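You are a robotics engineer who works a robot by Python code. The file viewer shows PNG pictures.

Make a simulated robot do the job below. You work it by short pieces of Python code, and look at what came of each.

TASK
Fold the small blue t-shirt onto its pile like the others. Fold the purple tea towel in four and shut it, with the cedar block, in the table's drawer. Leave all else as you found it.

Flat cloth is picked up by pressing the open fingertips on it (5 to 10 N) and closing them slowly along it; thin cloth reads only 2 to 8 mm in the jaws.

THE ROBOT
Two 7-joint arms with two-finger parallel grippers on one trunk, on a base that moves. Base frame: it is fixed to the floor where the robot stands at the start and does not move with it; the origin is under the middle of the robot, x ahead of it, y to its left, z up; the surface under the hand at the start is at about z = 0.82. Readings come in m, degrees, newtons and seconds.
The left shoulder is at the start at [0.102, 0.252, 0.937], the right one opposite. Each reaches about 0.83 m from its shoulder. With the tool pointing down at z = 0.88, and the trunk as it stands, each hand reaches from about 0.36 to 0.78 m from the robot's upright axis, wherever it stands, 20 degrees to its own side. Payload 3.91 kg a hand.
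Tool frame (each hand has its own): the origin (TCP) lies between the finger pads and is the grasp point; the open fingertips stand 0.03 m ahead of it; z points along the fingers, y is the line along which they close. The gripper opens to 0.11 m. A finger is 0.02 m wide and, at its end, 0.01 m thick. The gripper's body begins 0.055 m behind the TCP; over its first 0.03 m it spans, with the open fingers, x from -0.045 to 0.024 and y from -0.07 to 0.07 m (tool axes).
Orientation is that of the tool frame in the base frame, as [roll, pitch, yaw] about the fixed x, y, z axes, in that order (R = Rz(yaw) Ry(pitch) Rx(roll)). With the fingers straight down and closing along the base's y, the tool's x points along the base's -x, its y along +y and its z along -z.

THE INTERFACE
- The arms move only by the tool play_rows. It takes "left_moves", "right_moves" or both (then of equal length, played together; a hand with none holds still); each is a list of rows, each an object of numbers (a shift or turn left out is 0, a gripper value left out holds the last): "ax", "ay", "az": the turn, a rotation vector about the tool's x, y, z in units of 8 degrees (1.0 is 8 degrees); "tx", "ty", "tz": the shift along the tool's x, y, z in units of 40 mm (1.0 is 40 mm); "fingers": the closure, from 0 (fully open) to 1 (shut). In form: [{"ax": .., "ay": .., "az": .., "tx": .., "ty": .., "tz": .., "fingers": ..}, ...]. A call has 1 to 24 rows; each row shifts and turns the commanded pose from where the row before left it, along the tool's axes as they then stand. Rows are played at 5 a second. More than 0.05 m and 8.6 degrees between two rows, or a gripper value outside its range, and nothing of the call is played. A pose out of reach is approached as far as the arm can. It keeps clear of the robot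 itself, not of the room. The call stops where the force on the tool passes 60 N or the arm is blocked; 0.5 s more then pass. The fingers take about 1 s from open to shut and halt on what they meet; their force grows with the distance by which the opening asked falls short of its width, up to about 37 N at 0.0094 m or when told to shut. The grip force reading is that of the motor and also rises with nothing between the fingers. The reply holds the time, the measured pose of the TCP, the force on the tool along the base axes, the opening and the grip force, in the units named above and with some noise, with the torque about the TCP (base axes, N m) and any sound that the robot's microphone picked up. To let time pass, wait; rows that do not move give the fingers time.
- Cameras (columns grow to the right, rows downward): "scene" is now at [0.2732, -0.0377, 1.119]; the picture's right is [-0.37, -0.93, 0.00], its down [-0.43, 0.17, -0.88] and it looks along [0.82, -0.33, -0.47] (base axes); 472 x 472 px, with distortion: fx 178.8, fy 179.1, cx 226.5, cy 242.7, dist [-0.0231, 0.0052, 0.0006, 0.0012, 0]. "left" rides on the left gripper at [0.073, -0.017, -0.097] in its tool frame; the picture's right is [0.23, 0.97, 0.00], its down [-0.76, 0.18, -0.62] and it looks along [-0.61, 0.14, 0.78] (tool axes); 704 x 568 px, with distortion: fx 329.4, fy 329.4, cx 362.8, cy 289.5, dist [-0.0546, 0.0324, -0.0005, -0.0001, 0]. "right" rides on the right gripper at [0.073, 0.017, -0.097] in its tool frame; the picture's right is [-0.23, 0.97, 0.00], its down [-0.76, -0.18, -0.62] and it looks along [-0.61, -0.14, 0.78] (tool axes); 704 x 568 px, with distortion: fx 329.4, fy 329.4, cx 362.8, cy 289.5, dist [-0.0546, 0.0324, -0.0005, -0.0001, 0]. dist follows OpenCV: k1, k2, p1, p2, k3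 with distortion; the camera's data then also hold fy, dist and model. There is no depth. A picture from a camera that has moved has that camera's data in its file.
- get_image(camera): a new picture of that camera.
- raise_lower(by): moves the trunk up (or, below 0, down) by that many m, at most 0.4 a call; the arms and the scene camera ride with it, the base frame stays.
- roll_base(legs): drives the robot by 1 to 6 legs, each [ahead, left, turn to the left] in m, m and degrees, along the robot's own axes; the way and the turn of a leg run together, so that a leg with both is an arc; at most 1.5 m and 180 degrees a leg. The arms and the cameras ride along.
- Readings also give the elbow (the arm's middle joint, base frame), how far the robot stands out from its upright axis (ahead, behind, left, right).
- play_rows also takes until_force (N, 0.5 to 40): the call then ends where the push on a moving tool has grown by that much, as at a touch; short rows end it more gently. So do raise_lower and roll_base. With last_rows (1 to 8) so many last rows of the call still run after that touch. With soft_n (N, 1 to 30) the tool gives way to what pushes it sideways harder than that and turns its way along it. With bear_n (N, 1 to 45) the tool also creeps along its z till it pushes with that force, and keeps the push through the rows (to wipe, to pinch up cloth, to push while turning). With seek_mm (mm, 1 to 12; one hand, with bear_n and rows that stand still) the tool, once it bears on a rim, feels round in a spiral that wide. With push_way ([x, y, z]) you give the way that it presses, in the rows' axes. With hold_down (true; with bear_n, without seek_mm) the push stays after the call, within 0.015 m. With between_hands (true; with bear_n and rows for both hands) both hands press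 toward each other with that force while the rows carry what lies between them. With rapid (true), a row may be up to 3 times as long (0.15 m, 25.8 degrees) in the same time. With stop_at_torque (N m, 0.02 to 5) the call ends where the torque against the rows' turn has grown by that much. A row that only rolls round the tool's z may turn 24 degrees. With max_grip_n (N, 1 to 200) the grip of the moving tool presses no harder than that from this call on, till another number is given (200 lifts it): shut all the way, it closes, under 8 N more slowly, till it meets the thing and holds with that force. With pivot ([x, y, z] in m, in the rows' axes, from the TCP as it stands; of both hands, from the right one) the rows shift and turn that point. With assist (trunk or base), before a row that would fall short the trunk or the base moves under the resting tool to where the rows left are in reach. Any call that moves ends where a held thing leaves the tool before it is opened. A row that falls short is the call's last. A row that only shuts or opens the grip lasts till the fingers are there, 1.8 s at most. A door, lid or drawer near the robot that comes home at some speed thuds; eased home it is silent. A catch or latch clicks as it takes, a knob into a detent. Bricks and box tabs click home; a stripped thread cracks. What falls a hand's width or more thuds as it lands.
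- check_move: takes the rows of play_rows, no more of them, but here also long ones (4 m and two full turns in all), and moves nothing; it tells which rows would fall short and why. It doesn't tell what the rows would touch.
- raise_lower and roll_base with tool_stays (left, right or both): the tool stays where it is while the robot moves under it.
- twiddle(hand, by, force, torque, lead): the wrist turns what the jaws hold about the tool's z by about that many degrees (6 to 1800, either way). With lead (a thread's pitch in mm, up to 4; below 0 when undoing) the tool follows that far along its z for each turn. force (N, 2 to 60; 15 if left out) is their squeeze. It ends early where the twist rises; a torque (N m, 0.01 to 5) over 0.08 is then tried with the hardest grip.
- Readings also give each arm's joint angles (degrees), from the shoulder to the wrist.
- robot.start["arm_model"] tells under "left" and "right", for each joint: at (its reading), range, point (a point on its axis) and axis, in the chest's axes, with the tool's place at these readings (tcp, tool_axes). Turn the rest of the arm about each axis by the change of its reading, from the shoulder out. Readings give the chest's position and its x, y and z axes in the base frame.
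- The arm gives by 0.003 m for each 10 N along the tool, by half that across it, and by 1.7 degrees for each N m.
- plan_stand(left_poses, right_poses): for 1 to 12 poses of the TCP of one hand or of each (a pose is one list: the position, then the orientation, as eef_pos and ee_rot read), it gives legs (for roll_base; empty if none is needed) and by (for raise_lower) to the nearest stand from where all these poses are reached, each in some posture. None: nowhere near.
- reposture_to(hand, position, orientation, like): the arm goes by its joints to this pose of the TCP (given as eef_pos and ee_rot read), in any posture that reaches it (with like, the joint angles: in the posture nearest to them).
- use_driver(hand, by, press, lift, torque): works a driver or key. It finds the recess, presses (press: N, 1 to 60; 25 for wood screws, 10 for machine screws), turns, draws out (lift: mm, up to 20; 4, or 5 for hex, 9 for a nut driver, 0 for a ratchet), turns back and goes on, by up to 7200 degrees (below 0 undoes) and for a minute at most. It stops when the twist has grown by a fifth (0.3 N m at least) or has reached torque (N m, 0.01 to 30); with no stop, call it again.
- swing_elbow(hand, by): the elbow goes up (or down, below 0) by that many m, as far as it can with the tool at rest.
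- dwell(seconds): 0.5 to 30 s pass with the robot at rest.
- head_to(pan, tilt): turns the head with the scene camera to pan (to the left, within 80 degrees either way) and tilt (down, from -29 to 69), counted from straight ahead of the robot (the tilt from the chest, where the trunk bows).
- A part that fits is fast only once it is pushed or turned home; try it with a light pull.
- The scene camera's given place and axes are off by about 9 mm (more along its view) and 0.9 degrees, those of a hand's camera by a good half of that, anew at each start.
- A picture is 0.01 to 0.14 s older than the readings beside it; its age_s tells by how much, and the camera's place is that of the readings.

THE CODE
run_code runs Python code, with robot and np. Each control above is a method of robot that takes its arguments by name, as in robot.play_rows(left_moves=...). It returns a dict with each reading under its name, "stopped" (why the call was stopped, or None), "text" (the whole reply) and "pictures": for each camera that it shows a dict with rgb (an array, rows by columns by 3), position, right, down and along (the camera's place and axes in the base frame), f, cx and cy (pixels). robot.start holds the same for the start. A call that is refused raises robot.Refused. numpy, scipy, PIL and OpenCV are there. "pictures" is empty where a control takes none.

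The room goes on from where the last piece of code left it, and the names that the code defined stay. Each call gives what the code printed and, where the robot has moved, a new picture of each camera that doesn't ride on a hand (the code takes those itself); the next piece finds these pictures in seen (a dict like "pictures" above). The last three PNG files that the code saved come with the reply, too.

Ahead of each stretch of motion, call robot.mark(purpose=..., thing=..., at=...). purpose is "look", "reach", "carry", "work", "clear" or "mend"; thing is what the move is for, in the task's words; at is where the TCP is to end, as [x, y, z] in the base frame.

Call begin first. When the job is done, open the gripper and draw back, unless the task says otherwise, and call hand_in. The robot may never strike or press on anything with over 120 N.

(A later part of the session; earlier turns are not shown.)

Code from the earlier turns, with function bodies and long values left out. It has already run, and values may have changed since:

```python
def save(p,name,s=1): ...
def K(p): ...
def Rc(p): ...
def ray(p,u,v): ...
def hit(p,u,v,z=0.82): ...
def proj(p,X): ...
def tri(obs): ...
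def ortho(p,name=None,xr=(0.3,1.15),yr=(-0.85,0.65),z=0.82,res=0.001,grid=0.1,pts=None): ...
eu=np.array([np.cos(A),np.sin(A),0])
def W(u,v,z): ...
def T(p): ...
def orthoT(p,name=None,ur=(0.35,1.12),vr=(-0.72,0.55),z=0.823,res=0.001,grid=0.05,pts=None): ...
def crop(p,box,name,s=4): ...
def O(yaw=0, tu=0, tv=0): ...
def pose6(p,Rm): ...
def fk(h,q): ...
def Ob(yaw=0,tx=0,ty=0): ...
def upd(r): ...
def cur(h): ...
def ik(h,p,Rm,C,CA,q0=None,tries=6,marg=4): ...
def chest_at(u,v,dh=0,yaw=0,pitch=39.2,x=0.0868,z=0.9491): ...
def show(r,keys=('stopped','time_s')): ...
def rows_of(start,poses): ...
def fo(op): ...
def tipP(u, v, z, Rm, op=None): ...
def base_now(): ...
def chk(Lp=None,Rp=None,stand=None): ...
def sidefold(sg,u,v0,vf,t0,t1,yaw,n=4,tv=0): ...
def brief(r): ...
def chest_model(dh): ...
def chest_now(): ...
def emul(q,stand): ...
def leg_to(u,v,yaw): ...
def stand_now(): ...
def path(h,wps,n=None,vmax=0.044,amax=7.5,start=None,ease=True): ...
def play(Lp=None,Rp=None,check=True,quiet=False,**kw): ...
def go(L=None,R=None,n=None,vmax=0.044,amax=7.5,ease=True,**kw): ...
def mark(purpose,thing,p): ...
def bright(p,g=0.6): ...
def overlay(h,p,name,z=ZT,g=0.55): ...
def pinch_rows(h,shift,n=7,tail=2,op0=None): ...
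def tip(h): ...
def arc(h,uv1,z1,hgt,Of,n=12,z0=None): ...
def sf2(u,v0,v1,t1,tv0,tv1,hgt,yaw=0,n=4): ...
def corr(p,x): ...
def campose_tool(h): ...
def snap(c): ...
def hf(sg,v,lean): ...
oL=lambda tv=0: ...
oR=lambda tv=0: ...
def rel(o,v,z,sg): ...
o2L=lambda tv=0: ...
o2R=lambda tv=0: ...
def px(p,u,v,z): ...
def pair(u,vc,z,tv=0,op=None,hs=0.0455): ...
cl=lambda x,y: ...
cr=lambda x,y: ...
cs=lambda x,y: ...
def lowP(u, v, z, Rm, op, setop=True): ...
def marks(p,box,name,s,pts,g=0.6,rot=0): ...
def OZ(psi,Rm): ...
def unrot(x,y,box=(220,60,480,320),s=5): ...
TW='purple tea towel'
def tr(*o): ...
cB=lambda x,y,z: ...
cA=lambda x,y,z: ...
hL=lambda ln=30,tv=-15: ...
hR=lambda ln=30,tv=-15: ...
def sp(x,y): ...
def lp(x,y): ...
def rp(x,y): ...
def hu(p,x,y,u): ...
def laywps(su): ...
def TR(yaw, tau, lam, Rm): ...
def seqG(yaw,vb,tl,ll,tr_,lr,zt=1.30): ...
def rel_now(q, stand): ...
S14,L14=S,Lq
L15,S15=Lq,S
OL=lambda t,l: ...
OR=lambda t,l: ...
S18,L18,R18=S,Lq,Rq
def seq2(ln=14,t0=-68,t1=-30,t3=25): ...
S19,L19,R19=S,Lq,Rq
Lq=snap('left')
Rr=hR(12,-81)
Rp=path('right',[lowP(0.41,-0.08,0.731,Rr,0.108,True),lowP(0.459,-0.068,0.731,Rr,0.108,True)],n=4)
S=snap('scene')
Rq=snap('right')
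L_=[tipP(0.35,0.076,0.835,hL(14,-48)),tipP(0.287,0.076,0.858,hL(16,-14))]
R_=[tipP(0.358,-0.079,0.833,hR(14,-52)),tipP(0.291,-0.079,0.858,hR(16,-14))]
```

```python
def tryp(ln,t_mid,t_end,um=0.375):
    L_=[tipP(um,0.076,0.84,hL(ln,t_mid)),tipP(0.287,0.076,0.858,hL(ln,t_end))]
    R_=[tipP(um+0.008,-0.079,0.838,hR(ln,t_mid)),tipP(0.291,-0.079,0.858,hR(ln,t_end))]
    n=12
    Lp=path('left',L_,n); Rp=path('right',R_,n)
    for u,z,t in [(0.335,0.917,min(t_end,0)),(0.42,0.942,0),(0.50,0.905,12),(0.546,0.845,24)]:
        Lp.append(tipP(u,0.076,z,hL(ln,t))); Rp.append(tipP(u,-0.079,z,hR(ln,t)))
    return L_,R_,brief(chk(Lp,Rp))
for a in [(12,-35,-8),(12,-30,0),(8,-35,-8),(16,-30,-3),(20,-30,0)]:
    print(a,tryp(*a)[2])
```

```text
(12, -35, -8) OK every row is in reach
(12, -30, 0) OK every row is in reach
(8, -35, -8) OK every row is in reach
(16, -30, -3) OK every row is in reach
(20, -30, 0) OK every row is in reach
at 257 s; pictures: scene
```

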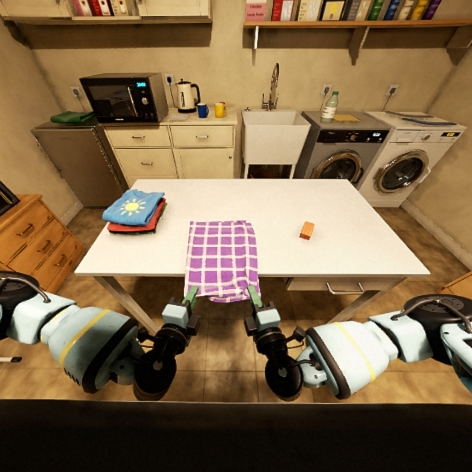

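```python
L_,R_,b=tryp(11,-35,-8)
mark('work',TW,R_[-1])
go(L=L_,R=R_,n=12)
S=snap('scene'); crop(bright(S,0.8),(150,210,310,370),'s.png',6)
orthoT(S,'o.png',ur=(0.35,0.70),vr=(-0.2,0.2),res=0.0005,z=0.826)
```

```text
stopped: None t 260.6
left T [0.2825 0.0818 0.8863] rot [172.0, 10.8, 78.2] F [0.0, 0.0, -0.1] open 0.0072 g 31.4 q [105.9, 37.8, -94.3, 140.1, 66.0, -80.7, 12.8] elb [0.3  0.42 1.08]
right T [ 0.2865 -0.0845  0.8872] rot [-171.7, 10.9, -99.3] F [-0.2, 0.6, -1.3] open 0.0029 g 37.2 q [95.4, 34.6, -83.7, 138.4, 63.5, -89.8, 10.5] elb [ 0.29 -0.43  1.03]
at 261 s; pictures: scene, s.png, o.png
```

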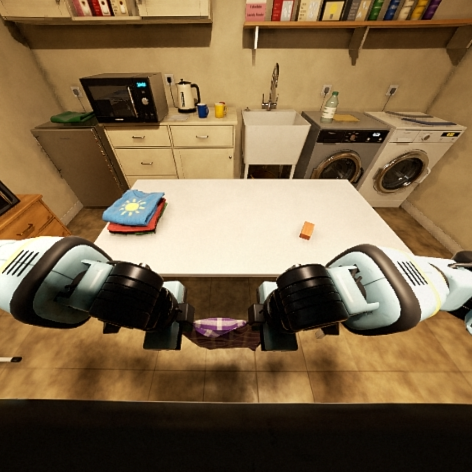

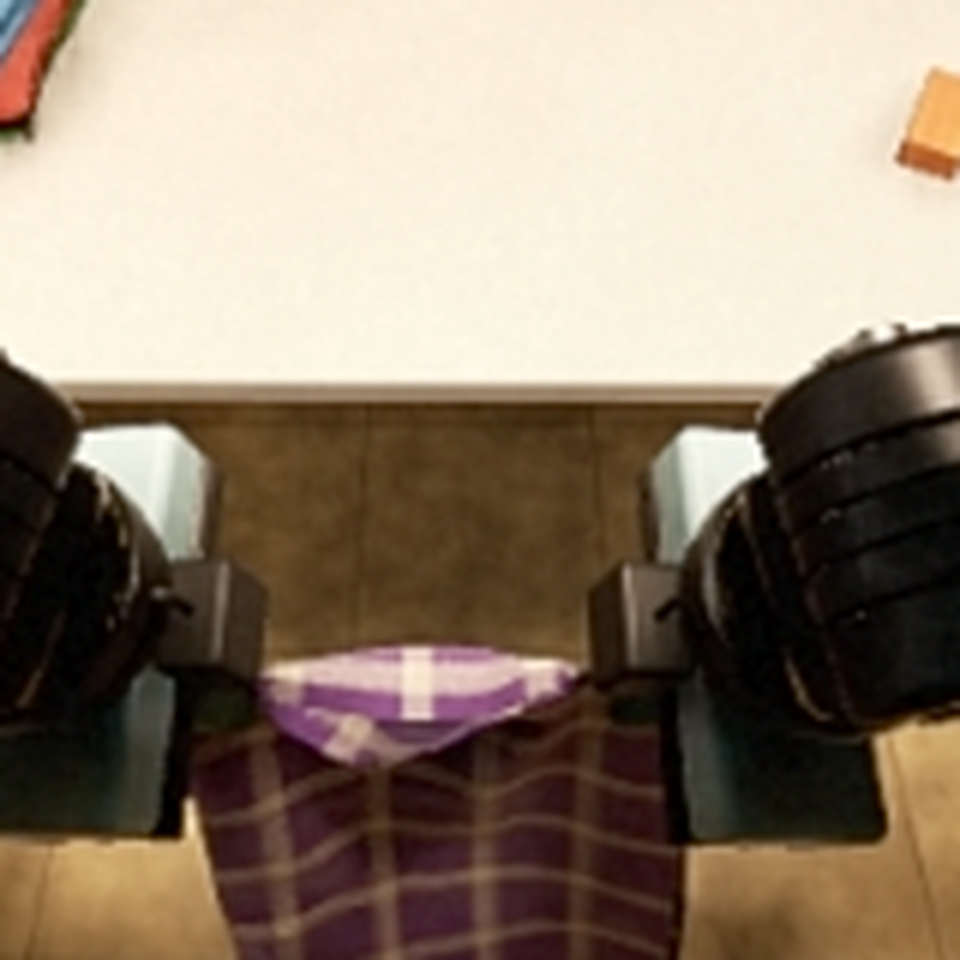

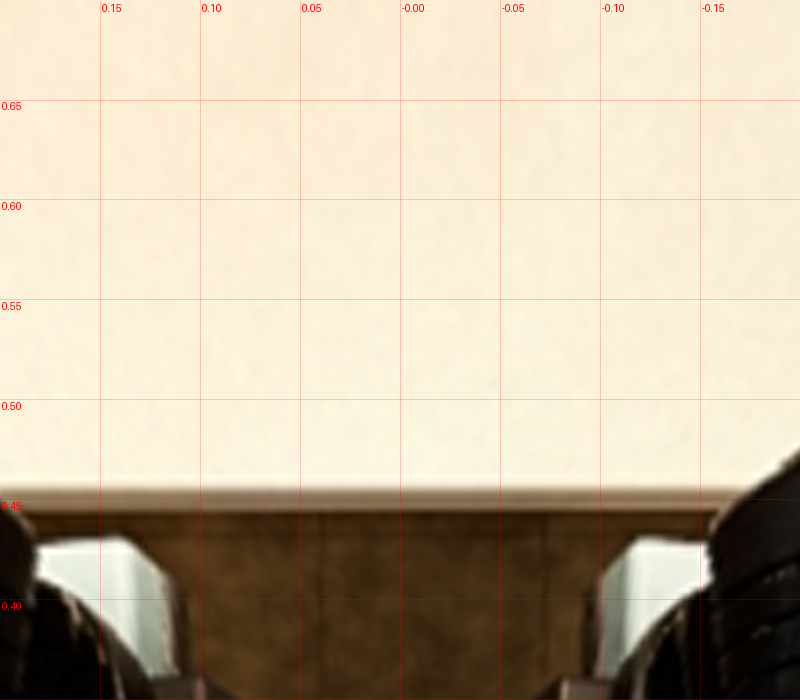

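```python
def both(P,ln=12,vl=0.076,vr=-0.079,du=0.0):
    return [tipP(u,vl,z,hL(l if l is not None else ln,t)) for u,z,t,l in P],[tipP(u+du,vr,z,hR(l if l is not None else ln,t)) for u,z,t,l in P]
L_,R_=both([(0.35,1.0,-10,14),(0.41,1.15,-18,18),(0.51,1.165,-28,18),(0.612,1.145,-35,18)])
mark('mend',TW,R_[-1])
go(L=L_,R=R_,vmax=0.036)
S=snap('scene'); save(S,'s.png',2)
Lq=snap('left'); save(bright(Lq,0.7),'l.png',1)
Rq=snap('right'); save(bright(Rq,0.7),'r.png',1)
```

```text
stopped: None t 265.2
left T [0.5952 0.0846 1.1694] rot [143.4, 14.9, 68.9] F [0.1, -0.1, -0.1] open 0.0076 g 31.9 q [127.9, 28.0, -74.9, 84.4, 79.8, -76.3, -37.8] elb [0.32 0.37 1.2 ]
right T [ 0.5954 -0.0877  1.1688] rot [-143.8, 14.6, -90.0] F [-0.2, 0.3, -1.6] open 0.0029 g 37.4 q [121.1, 23.6, -64.2, 83.3, 71.8, -83.9, -38.5] elb [ 0.33 -0.37  1.17]
at 267 s; pictures: scene, s.png, l.png, r.png
```

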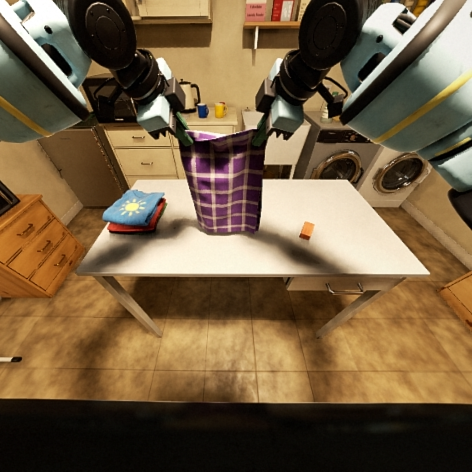

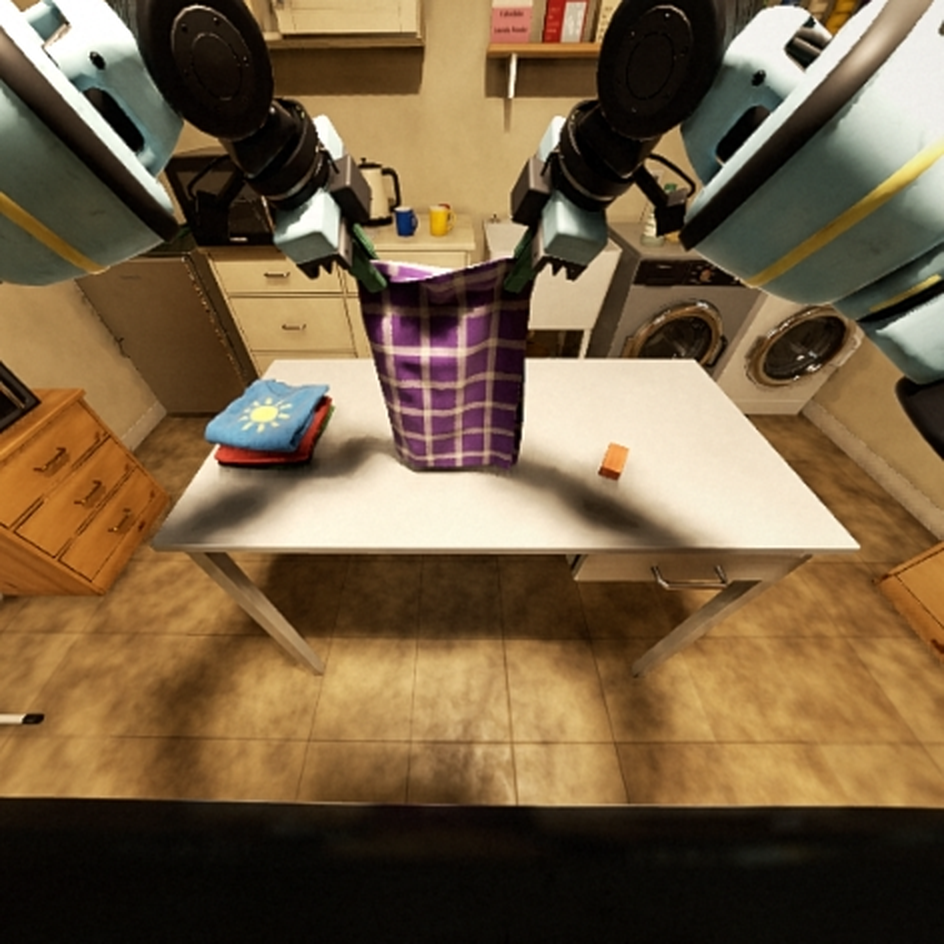

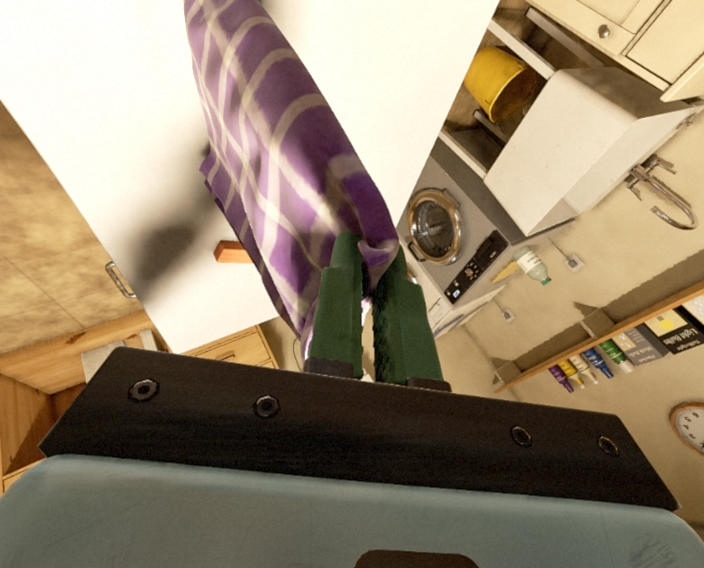

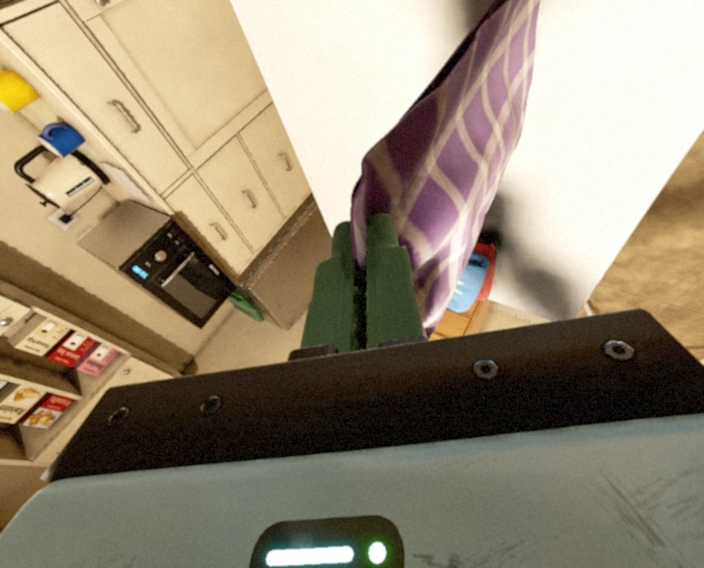

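```python
L_,R_=both([(0.578,1.108,-30,16),(0.515,1.048,-18,14),(0.442,0.968,-4,12)])
mark('work',TW,R_[-1])
go(L=L_,R=R_,vmax=0.026)
S=snap('scene'); crop(bright(S,0.8),(150,210,310,330),'s.png',6)
Lq=snap('left'); save(bright(Lq,0.8),'l.png',1.3)
Rq=snap('right'); save(bright(Rq,0.8),'r.png',1.3)
```

```text
stopped: None t 269.5
left T [0.4394 0.0832 0.9969] rot [176.0, 11.9, 78.7] F [0.0, -0.1, 0.0] open 0.0072 g 31.2 q [116.8, 34.1, -81.6, 107.6, 92.1, -85.5, -16.9] elb [0.31 0.41 1.14]
right T [ 0.4404 -0.0853  0.9967] rot [-175.5, 12.0, -99.4] F [-0.4, 1.0, -0.9] open 0.0029 g 36.7 q [107.6, 30.0, -70.3, 106.8, 85.4, -93.8, -15.7] elb [ 0.32 -0.4   1.1 ]
at 270 s; pictures: scene, s.png, l.png, r.png
```

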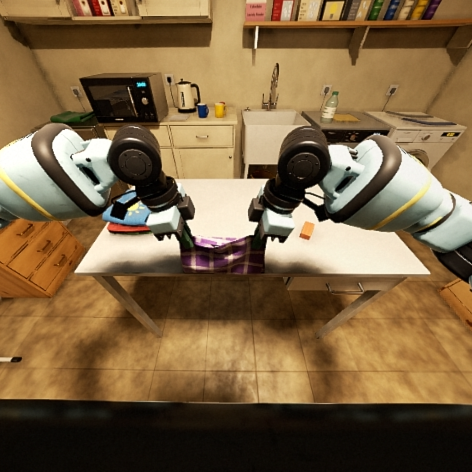

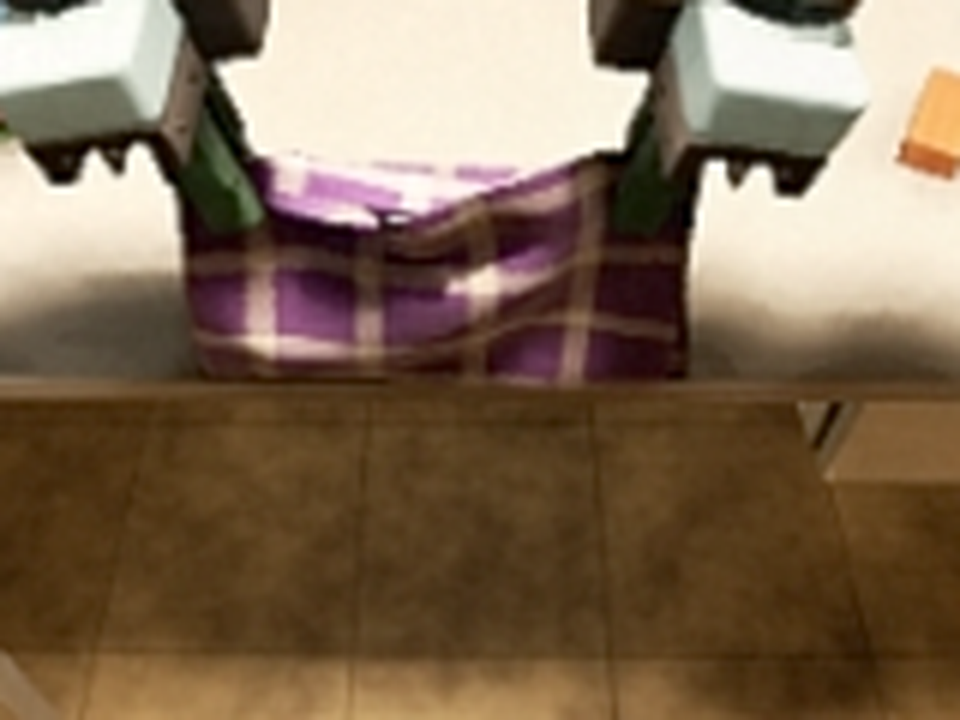

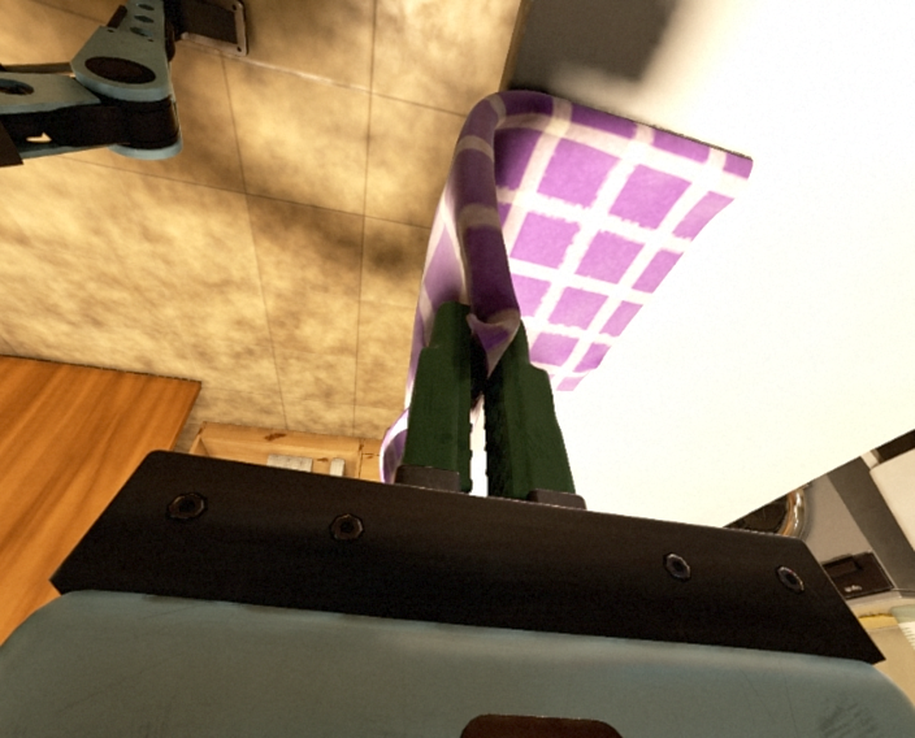

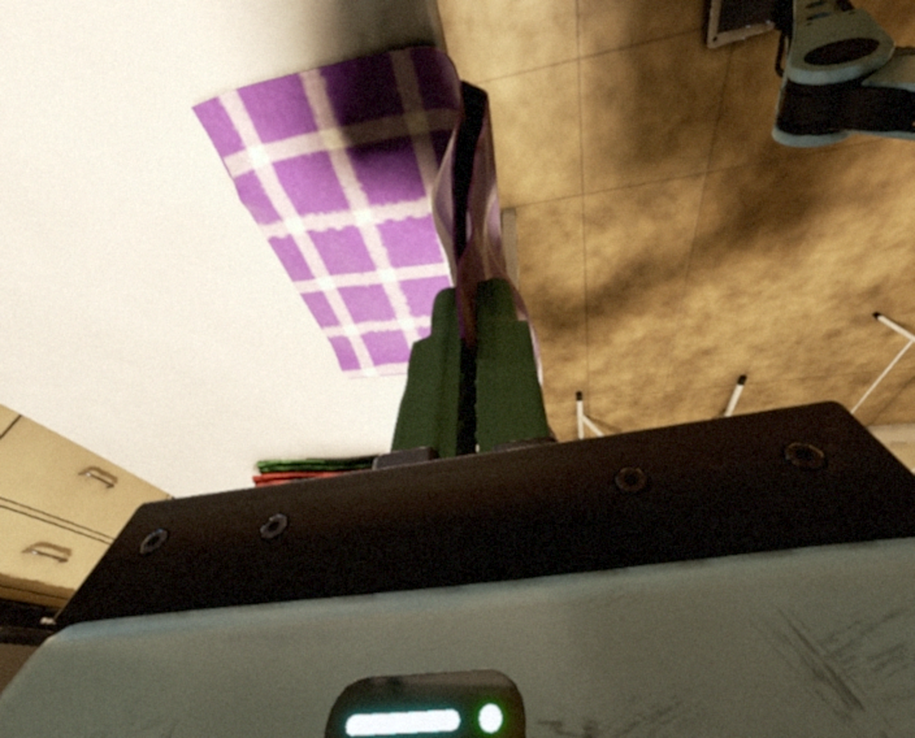

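```python
print([np.round(T(hit(Lq,x/1.3,y/1.3,0.827)),3) for x,y in ((751,160),(575,390),(515,92))])
print([np.round(T(hit(Rq,x/1.3,y/1.3,0.827)),3) for x,y in ((192,107),(343,375),(435,46))])
```

```text
[array([0.604, 0.107, 0.827]), array([ 0.594, -0.124,  0.827]), array([0.459, 0.109, 0.827])]
[array([ 0.594, -0.125,  0.827]), array([0.619, 0.105, 0.827]), array([ 0.458, -0.121,  0.827])]
at 270 s; pictures: none, as the robot has not moved
```

```python
for t3 in (22,19,16,13):
    L_=[tipP(0.485,0.073,0.935,hL(10,4)),tipP(0.538,0.072,0.888,hL(8,t3*0.6)),tipP(0.570,0.072,0.848,hL(7,t3))]
    R_=[tipP(0.478,-0.083,0.935,hR(10,4)),tipP(0.527,-0.085,0.888,hR(8,t3*0.6+2)),tipP(0.557,-0.086,0.848,hR(7,t3+4))]
    b=brief(chk(L_+[tipP(0.573,0.072,0.838,hL(7,t3))],R_+[tipP(0.560,-0.086,0.838,hR(7,t3+4))])); print(t3,b)
    if b.startswith('OK'): break
mark('work',TW,R_[-1])
go(L=L_,R=R_,vmax=0.024)
S=snap('scene'); crop(bright(S,0.8),(150,200,310,300),'s.png',7)
Lq=snap('left'); save(bright(Lq,0.8),'l.png',1.3)
Rq=snap('right'); save(bright(Rq,0.8),'r.png',1.3)
```

```text
22 l[3,4|the arm is stretched|0.009,1.0] r[3,4|the arm is stretched|0.01,2.0]
19 l[4|the arm is stretched|0.009,0.0] r[4|the arm is stretched|0.01,0.0]
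16 OK every row is in reach
stopped: None t 272.2
left T [0.5784 0.0754 0.8776] rot [-163.9, 6.7, 81.4] F [-0.1, -0.5, -0.4] open 0.0068 g 30.5 q [108.5, 2.0, -85.2, 32.0, 95.8, -95.6, -59.1] elb [0.35 0.22 1.09]
right T [ 0.5666 -0.0893  0.8753] rot [159.8, 6.7, -102.5] F [0.2, 1.2, -0.9] open 0.0029 g 37.2 q [105.8, 0.2, -76.2, 29.4, 88.6, -101.1, -59.6] elb [ 0.35 -0.23  1.08]
at 272 s; pictures: scene, s.png, l.png, r.png
```

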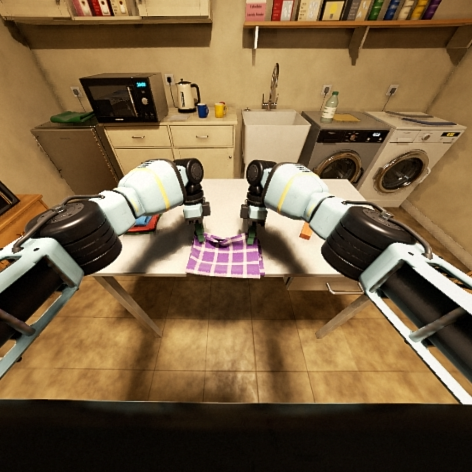

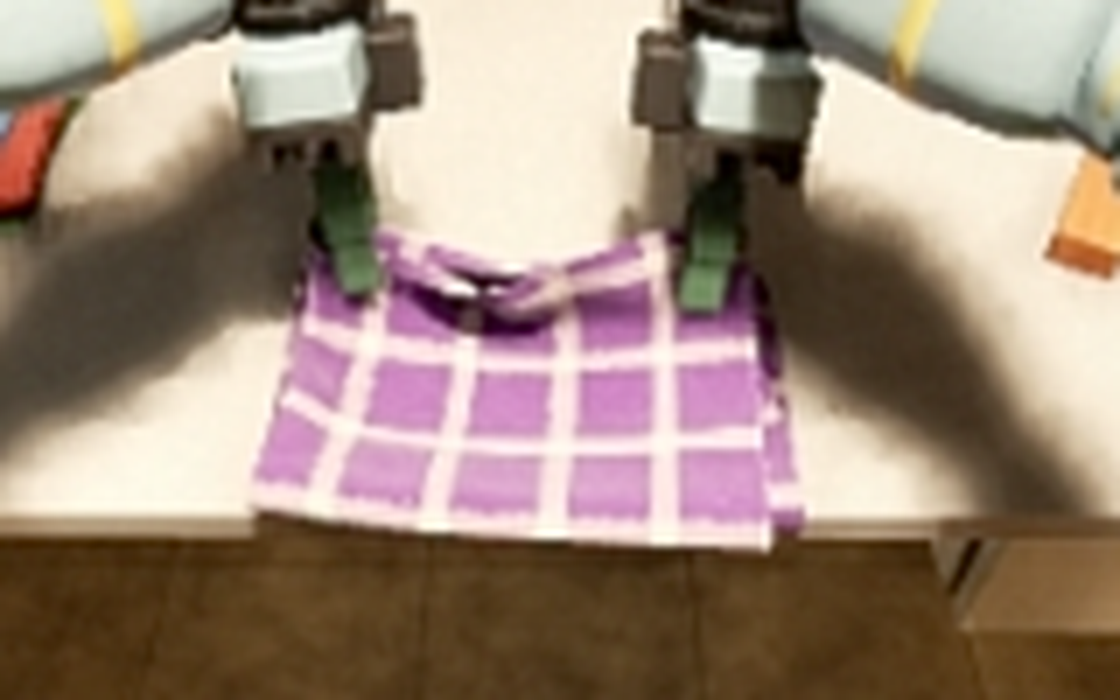

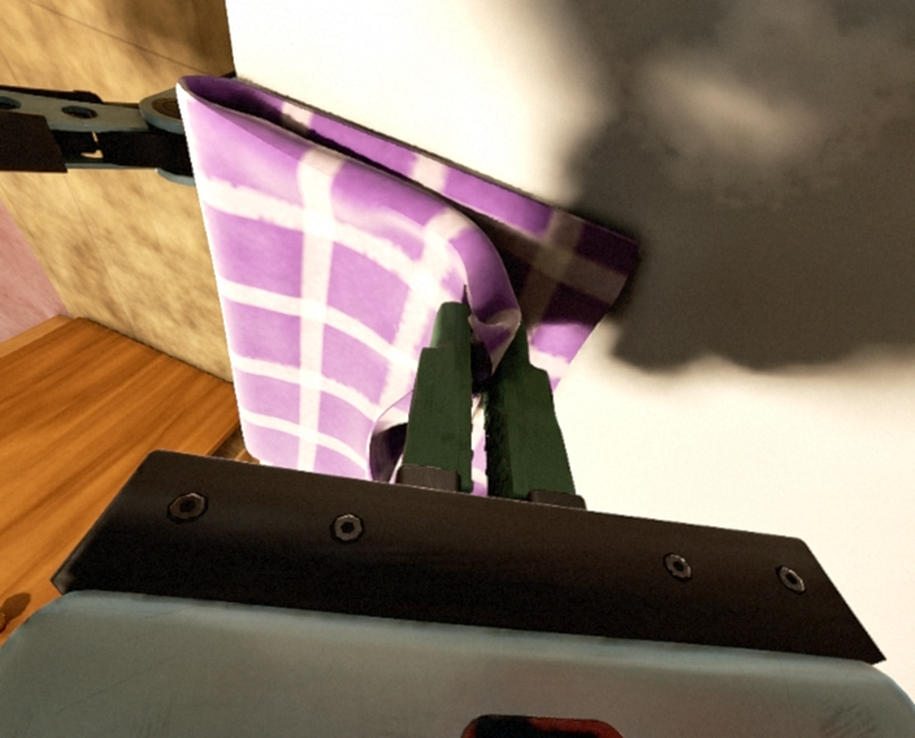

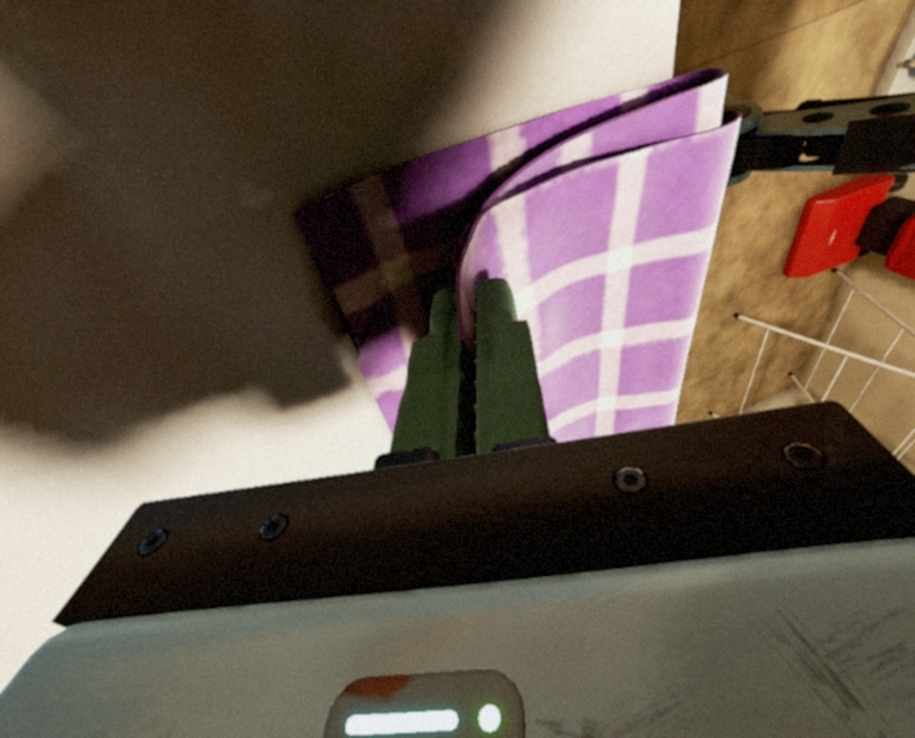

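```python
RLf=hL(7,16); RRf=hR(7,20)
Lp=path('left',[tipP(0.573,0.078,0.839,RLf)],n=2); Rp=path('right',[tipP(0.560,-0.090,0.839,RRf)],n=2)
for op,dz in [(0.02,0.001),(0.04,0.005),(0.06,0.010),(0.08,0.015),(0.085,0.02)]:
    Lp.append(tipP(0.573,0.078,0.839+dz,RLf,op)); Rp.append(tipP(0.560,-0.090,0.839+dz,RRf,op))
mark('work',TW,Rp[1])
play(Lp,Rp,quiet=True)
L_=[tipP(0.575,0.08,0.90,hL(7,8)),tipP(0.53,0.10,0.935,hL(10,-8))]
R_=[tipP(0.563,-0.092,0.90,hR(7,12)),tipP(0.52,-0.12,0.935,hR(10,-8))]
mark('clear',TW,R_[-1])
go(L=L_,R=R_)
S=snap('scene'); crop(bright(S,0.8),(150,200,310,300),'s.png',7)
Lq=snap('left'); save(bright(Lq,0.8),'l.png',1.3)
Rq=snap('right'); save(bright(Rq,0.8),'r.png',1.3)
```

```text
stopped: None t 275.6
left T [0.5257 0.1057 0.9649] rot [171.9, 9.7, 78.2] F [0.1, -0.4, -0.1] open 0.085 g 0.0 q [115.1, 30.8, -84.9, 91.0, 86.6, -81.8, -30.6] elb [0.32 0.39 1.13]
right T [ 0.5156 -0.1253  0.9649] rot [-171.8, 10.1, -99.1] F [-0.4, 0.6, -1.0] open 0.0853 g 0.1 q [106.8, 31.3, -73.5, 94.3, 80.0, -88.9, -29.7] elb [ 0.32 -0.41  1.09]
at 276 s; pictures: scene, s.png, l.png, r.png
```

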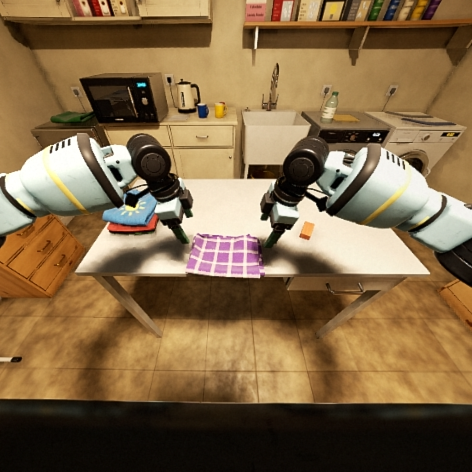

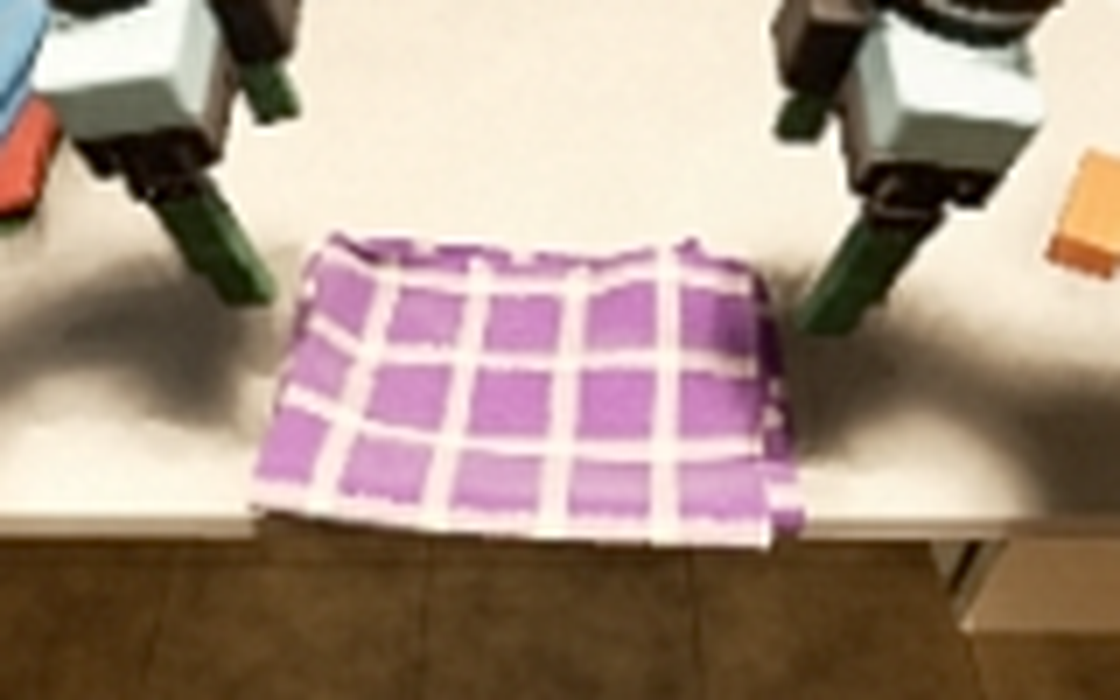

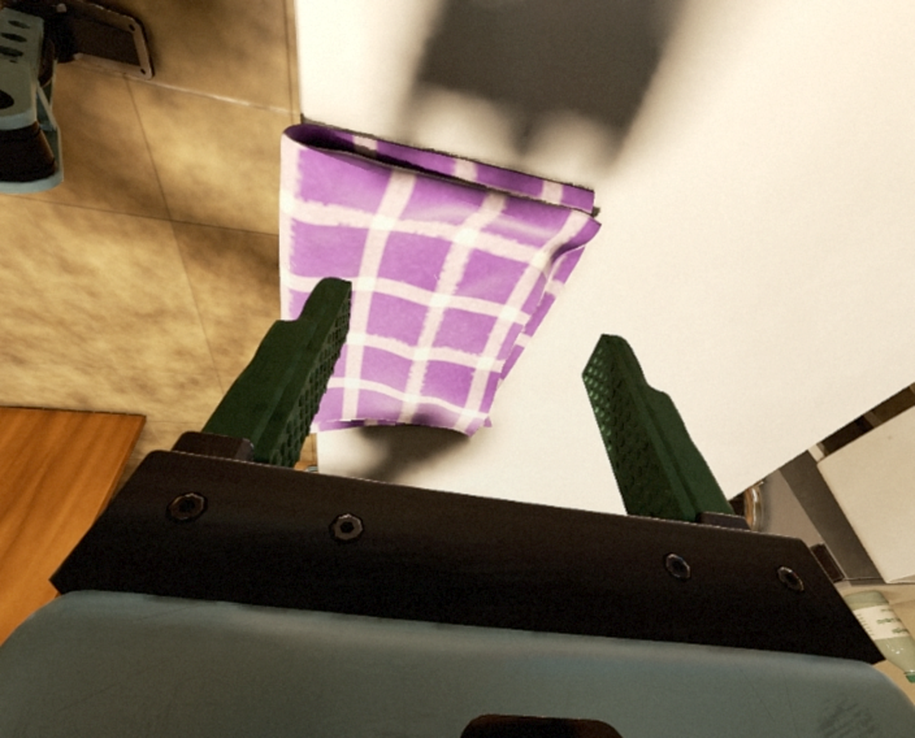

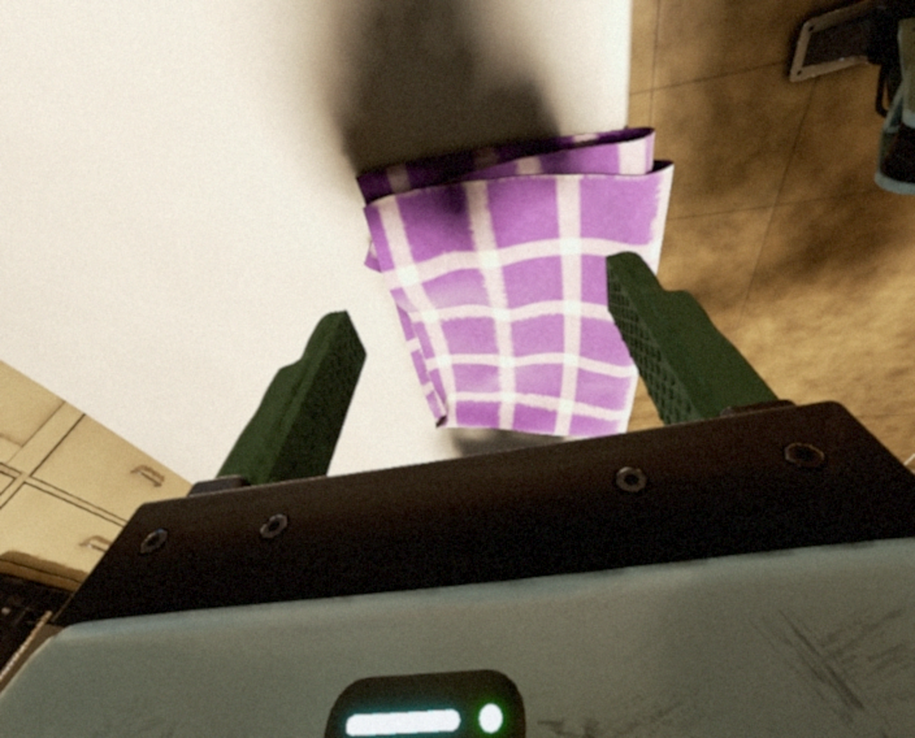

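```python
S23,L23,R23=S,Lq,Rq
print('L base',tr((L14,96,275.3),(L15,155.7,89),(S19,327,283.2)))
print('L bend',tr((L14,62.3,254.3),(L15,141.4,34.7),(S19,333.2,292.5)))
print('R bend',tr((L14,8.5,289.8),(S19,363.2,292.5)))
print('R base',tr((L14,37.8,310.3),(S19,358.9,283.2)))
print('front LB',tr((L18,189,91),(S19,286.5,289.5)))
print('spine L',tr((Lq,281/1.3,132/1.3),(S,150+252/7,200+508/7)))
print('spine R',tr((Rq,673/1.3,165/1.3),(S,150+770/7,200+548/7)))
print('spine R inner',tr((Rq,655/1.3,131/1.3),(S,150+803/7,200+525/7)))
crop(bright(S,0.55),(270,262,400,305),'s.png',9)
orthoT(S,'o.png',ur=(0.38,0.72),vr=(-0.38,0.16),res=0.0005,z=0.835)
```

```text
L base (array([ 0.463, -0.351,  0.753]), [0.002, 0.0013, 0.0011])
L bend (array([ 0.43 , -0.357,  0.752]), [0.0026, 0.0024, 0.0016])
R bend (array([ 0.429, -0.459,  0.751]), [0.0017, 0.0017])
R base (array([ 0.462, -0.46 ,  0.753]), [0.0015, 0.0015])
front LB (array([ 0.465, -0.227,  0.707]), [0.0035, 0.0035])
spine L (array([0.451, 0.114, 0.839]), [0.0007, 0.0007])
spine R (array([ 0.437, -0.106,  0.832]), [0.0019, 0.0019])
spine R inner (array([ 0.447, -0.122,  0.833]), [0.0007, 0.0007])
at 276 s; pictures: s.png, o.png
```

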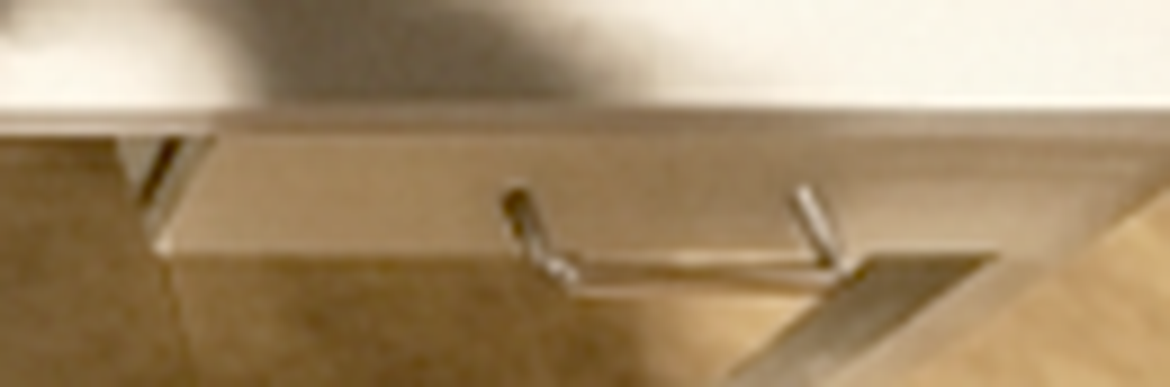

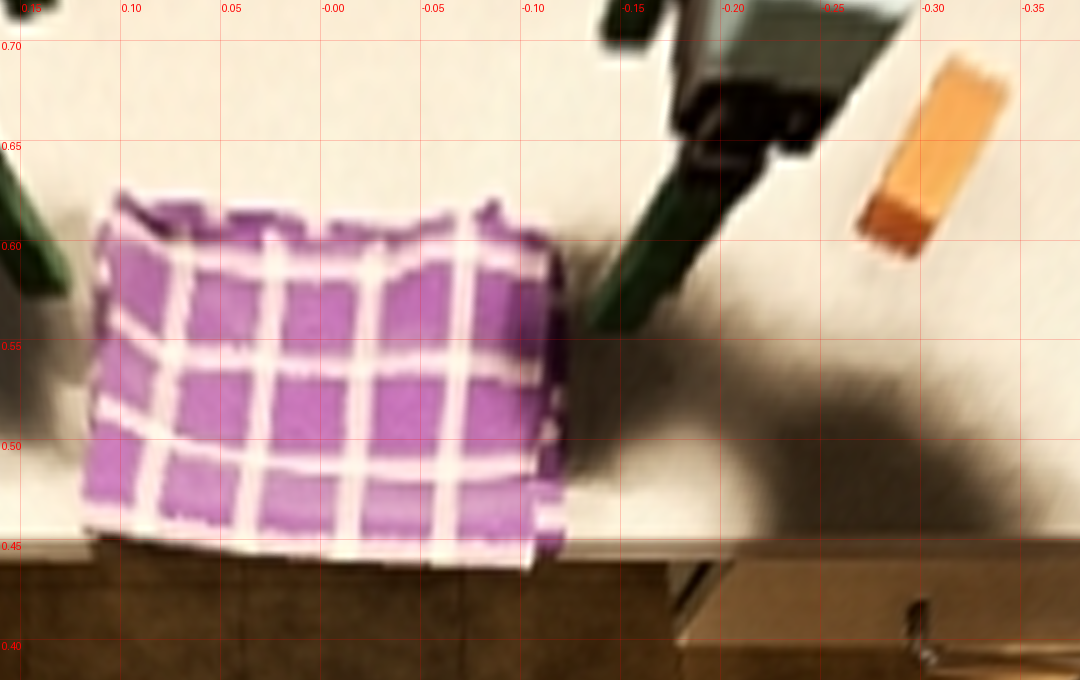

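```python
for ln,tv in [(0,-60),(0,-45),(-15,-60),(0,-75),(15,-55)]:
    Rh=hR(ln,tv); c=W(0.426,-0.406,0.752)+Rh[:,2]*0.014
    P=lambda d,back=0: (c-eu*d-Rh[:,2]*(0.03+back),Rh)
    Rp=path('right',[tipP(0.40,-0.33,0.90,hR(0,-40)),P(0,0.05)],n=8)+[P(0)]+[P(d) for d in (0.05,0.1,0.15,0.2,0.23,0.26)]
    print(ln,tv,brief(chk(None,Rp)))
for su in (-0.045,-0.08,-0.11):
    P=[(0.43,0.93,-25,10),(0.42,0.87,-18,8),(0.35,0.80,-10,7),(0.29,0.74,-10,7),(0.26,0.74,-10,7)]
    L_,R_=both(P,vl=-0.406+0.07,vr=-0.406-0.07)
    print(su,brief(chk(L_,R_,stand=(su,-0.406,0,0.2))))
```

```text
0 -60 OK every row is in reach
0 -45 OK every row is in reach
-15 -60 r[5|joint 4 at its end (1 is at the sh|0.005,1.0]
0 -75 OK every row is in reach
15 -55 OK every row is in reach
-0.045 OK every row is in reach
-0.08 OK every row is in reach
-0.11 OK every row is in reach
at 276 s; pictures: scene
```

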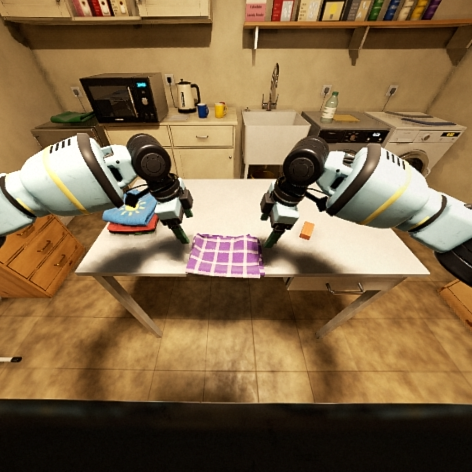

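```python
DR="the table's drawer"
Rh=hR(0,-62); cH=W(0.426,-0.406,0.752)+Rh[:,2]*0.014
PH=lambda d,back=0,op=None: (cH-eu*d-Rh[:,2]*(0.03+back),Rh,None if op is None else fo(op))
R_=[tipP(0.41,-0.31,0.895,hR(4,-38),0.06),PH(0,0.05,0.045)]
L_=[tipP(0.53,0.04,0.90,hL(3,-3),0.06),tipP(0.528,0.008,0.842,hL(0,0),0.055)]
mark('reach',DR,PH(0))
go(L=L_,R=R_)
Rq=snap('right'); marks(Rq,(0,0,704,568),'r.png',2,[(0.426,v,0.752) for v in (-0.37,-0.406,-0.44)],g=0.7)
Lq=snap('left'); overlay('left',Lq,'l.png',z=0.83,g=0.8)
```

```text
stopped: None t 278.2
left T [0.5273 0.0074 0.872 ] rot [180.0, 0.2, 79.4] F [-0.1, -0.2, -0.1] open 0.0562 g 0.1 q [109.5, 7.8, -91.5, 68.0, 84.3, -84.8, -29.8] elb [0.35 0.26 1.09]
right T [ 0.3677 -0.4067  0.7837] rot [-118.4, 0.0, -100.3] F [-0.5, -0.4, -1.8] open 0.0464 g 0.1 q [62.2, 83.6, -90.9, 125.0, -37.7, -48.2, 27.4] elb [ 0.06 -0.59  1.08]
at 278 s; pictures: scene, r.png, l.png
```

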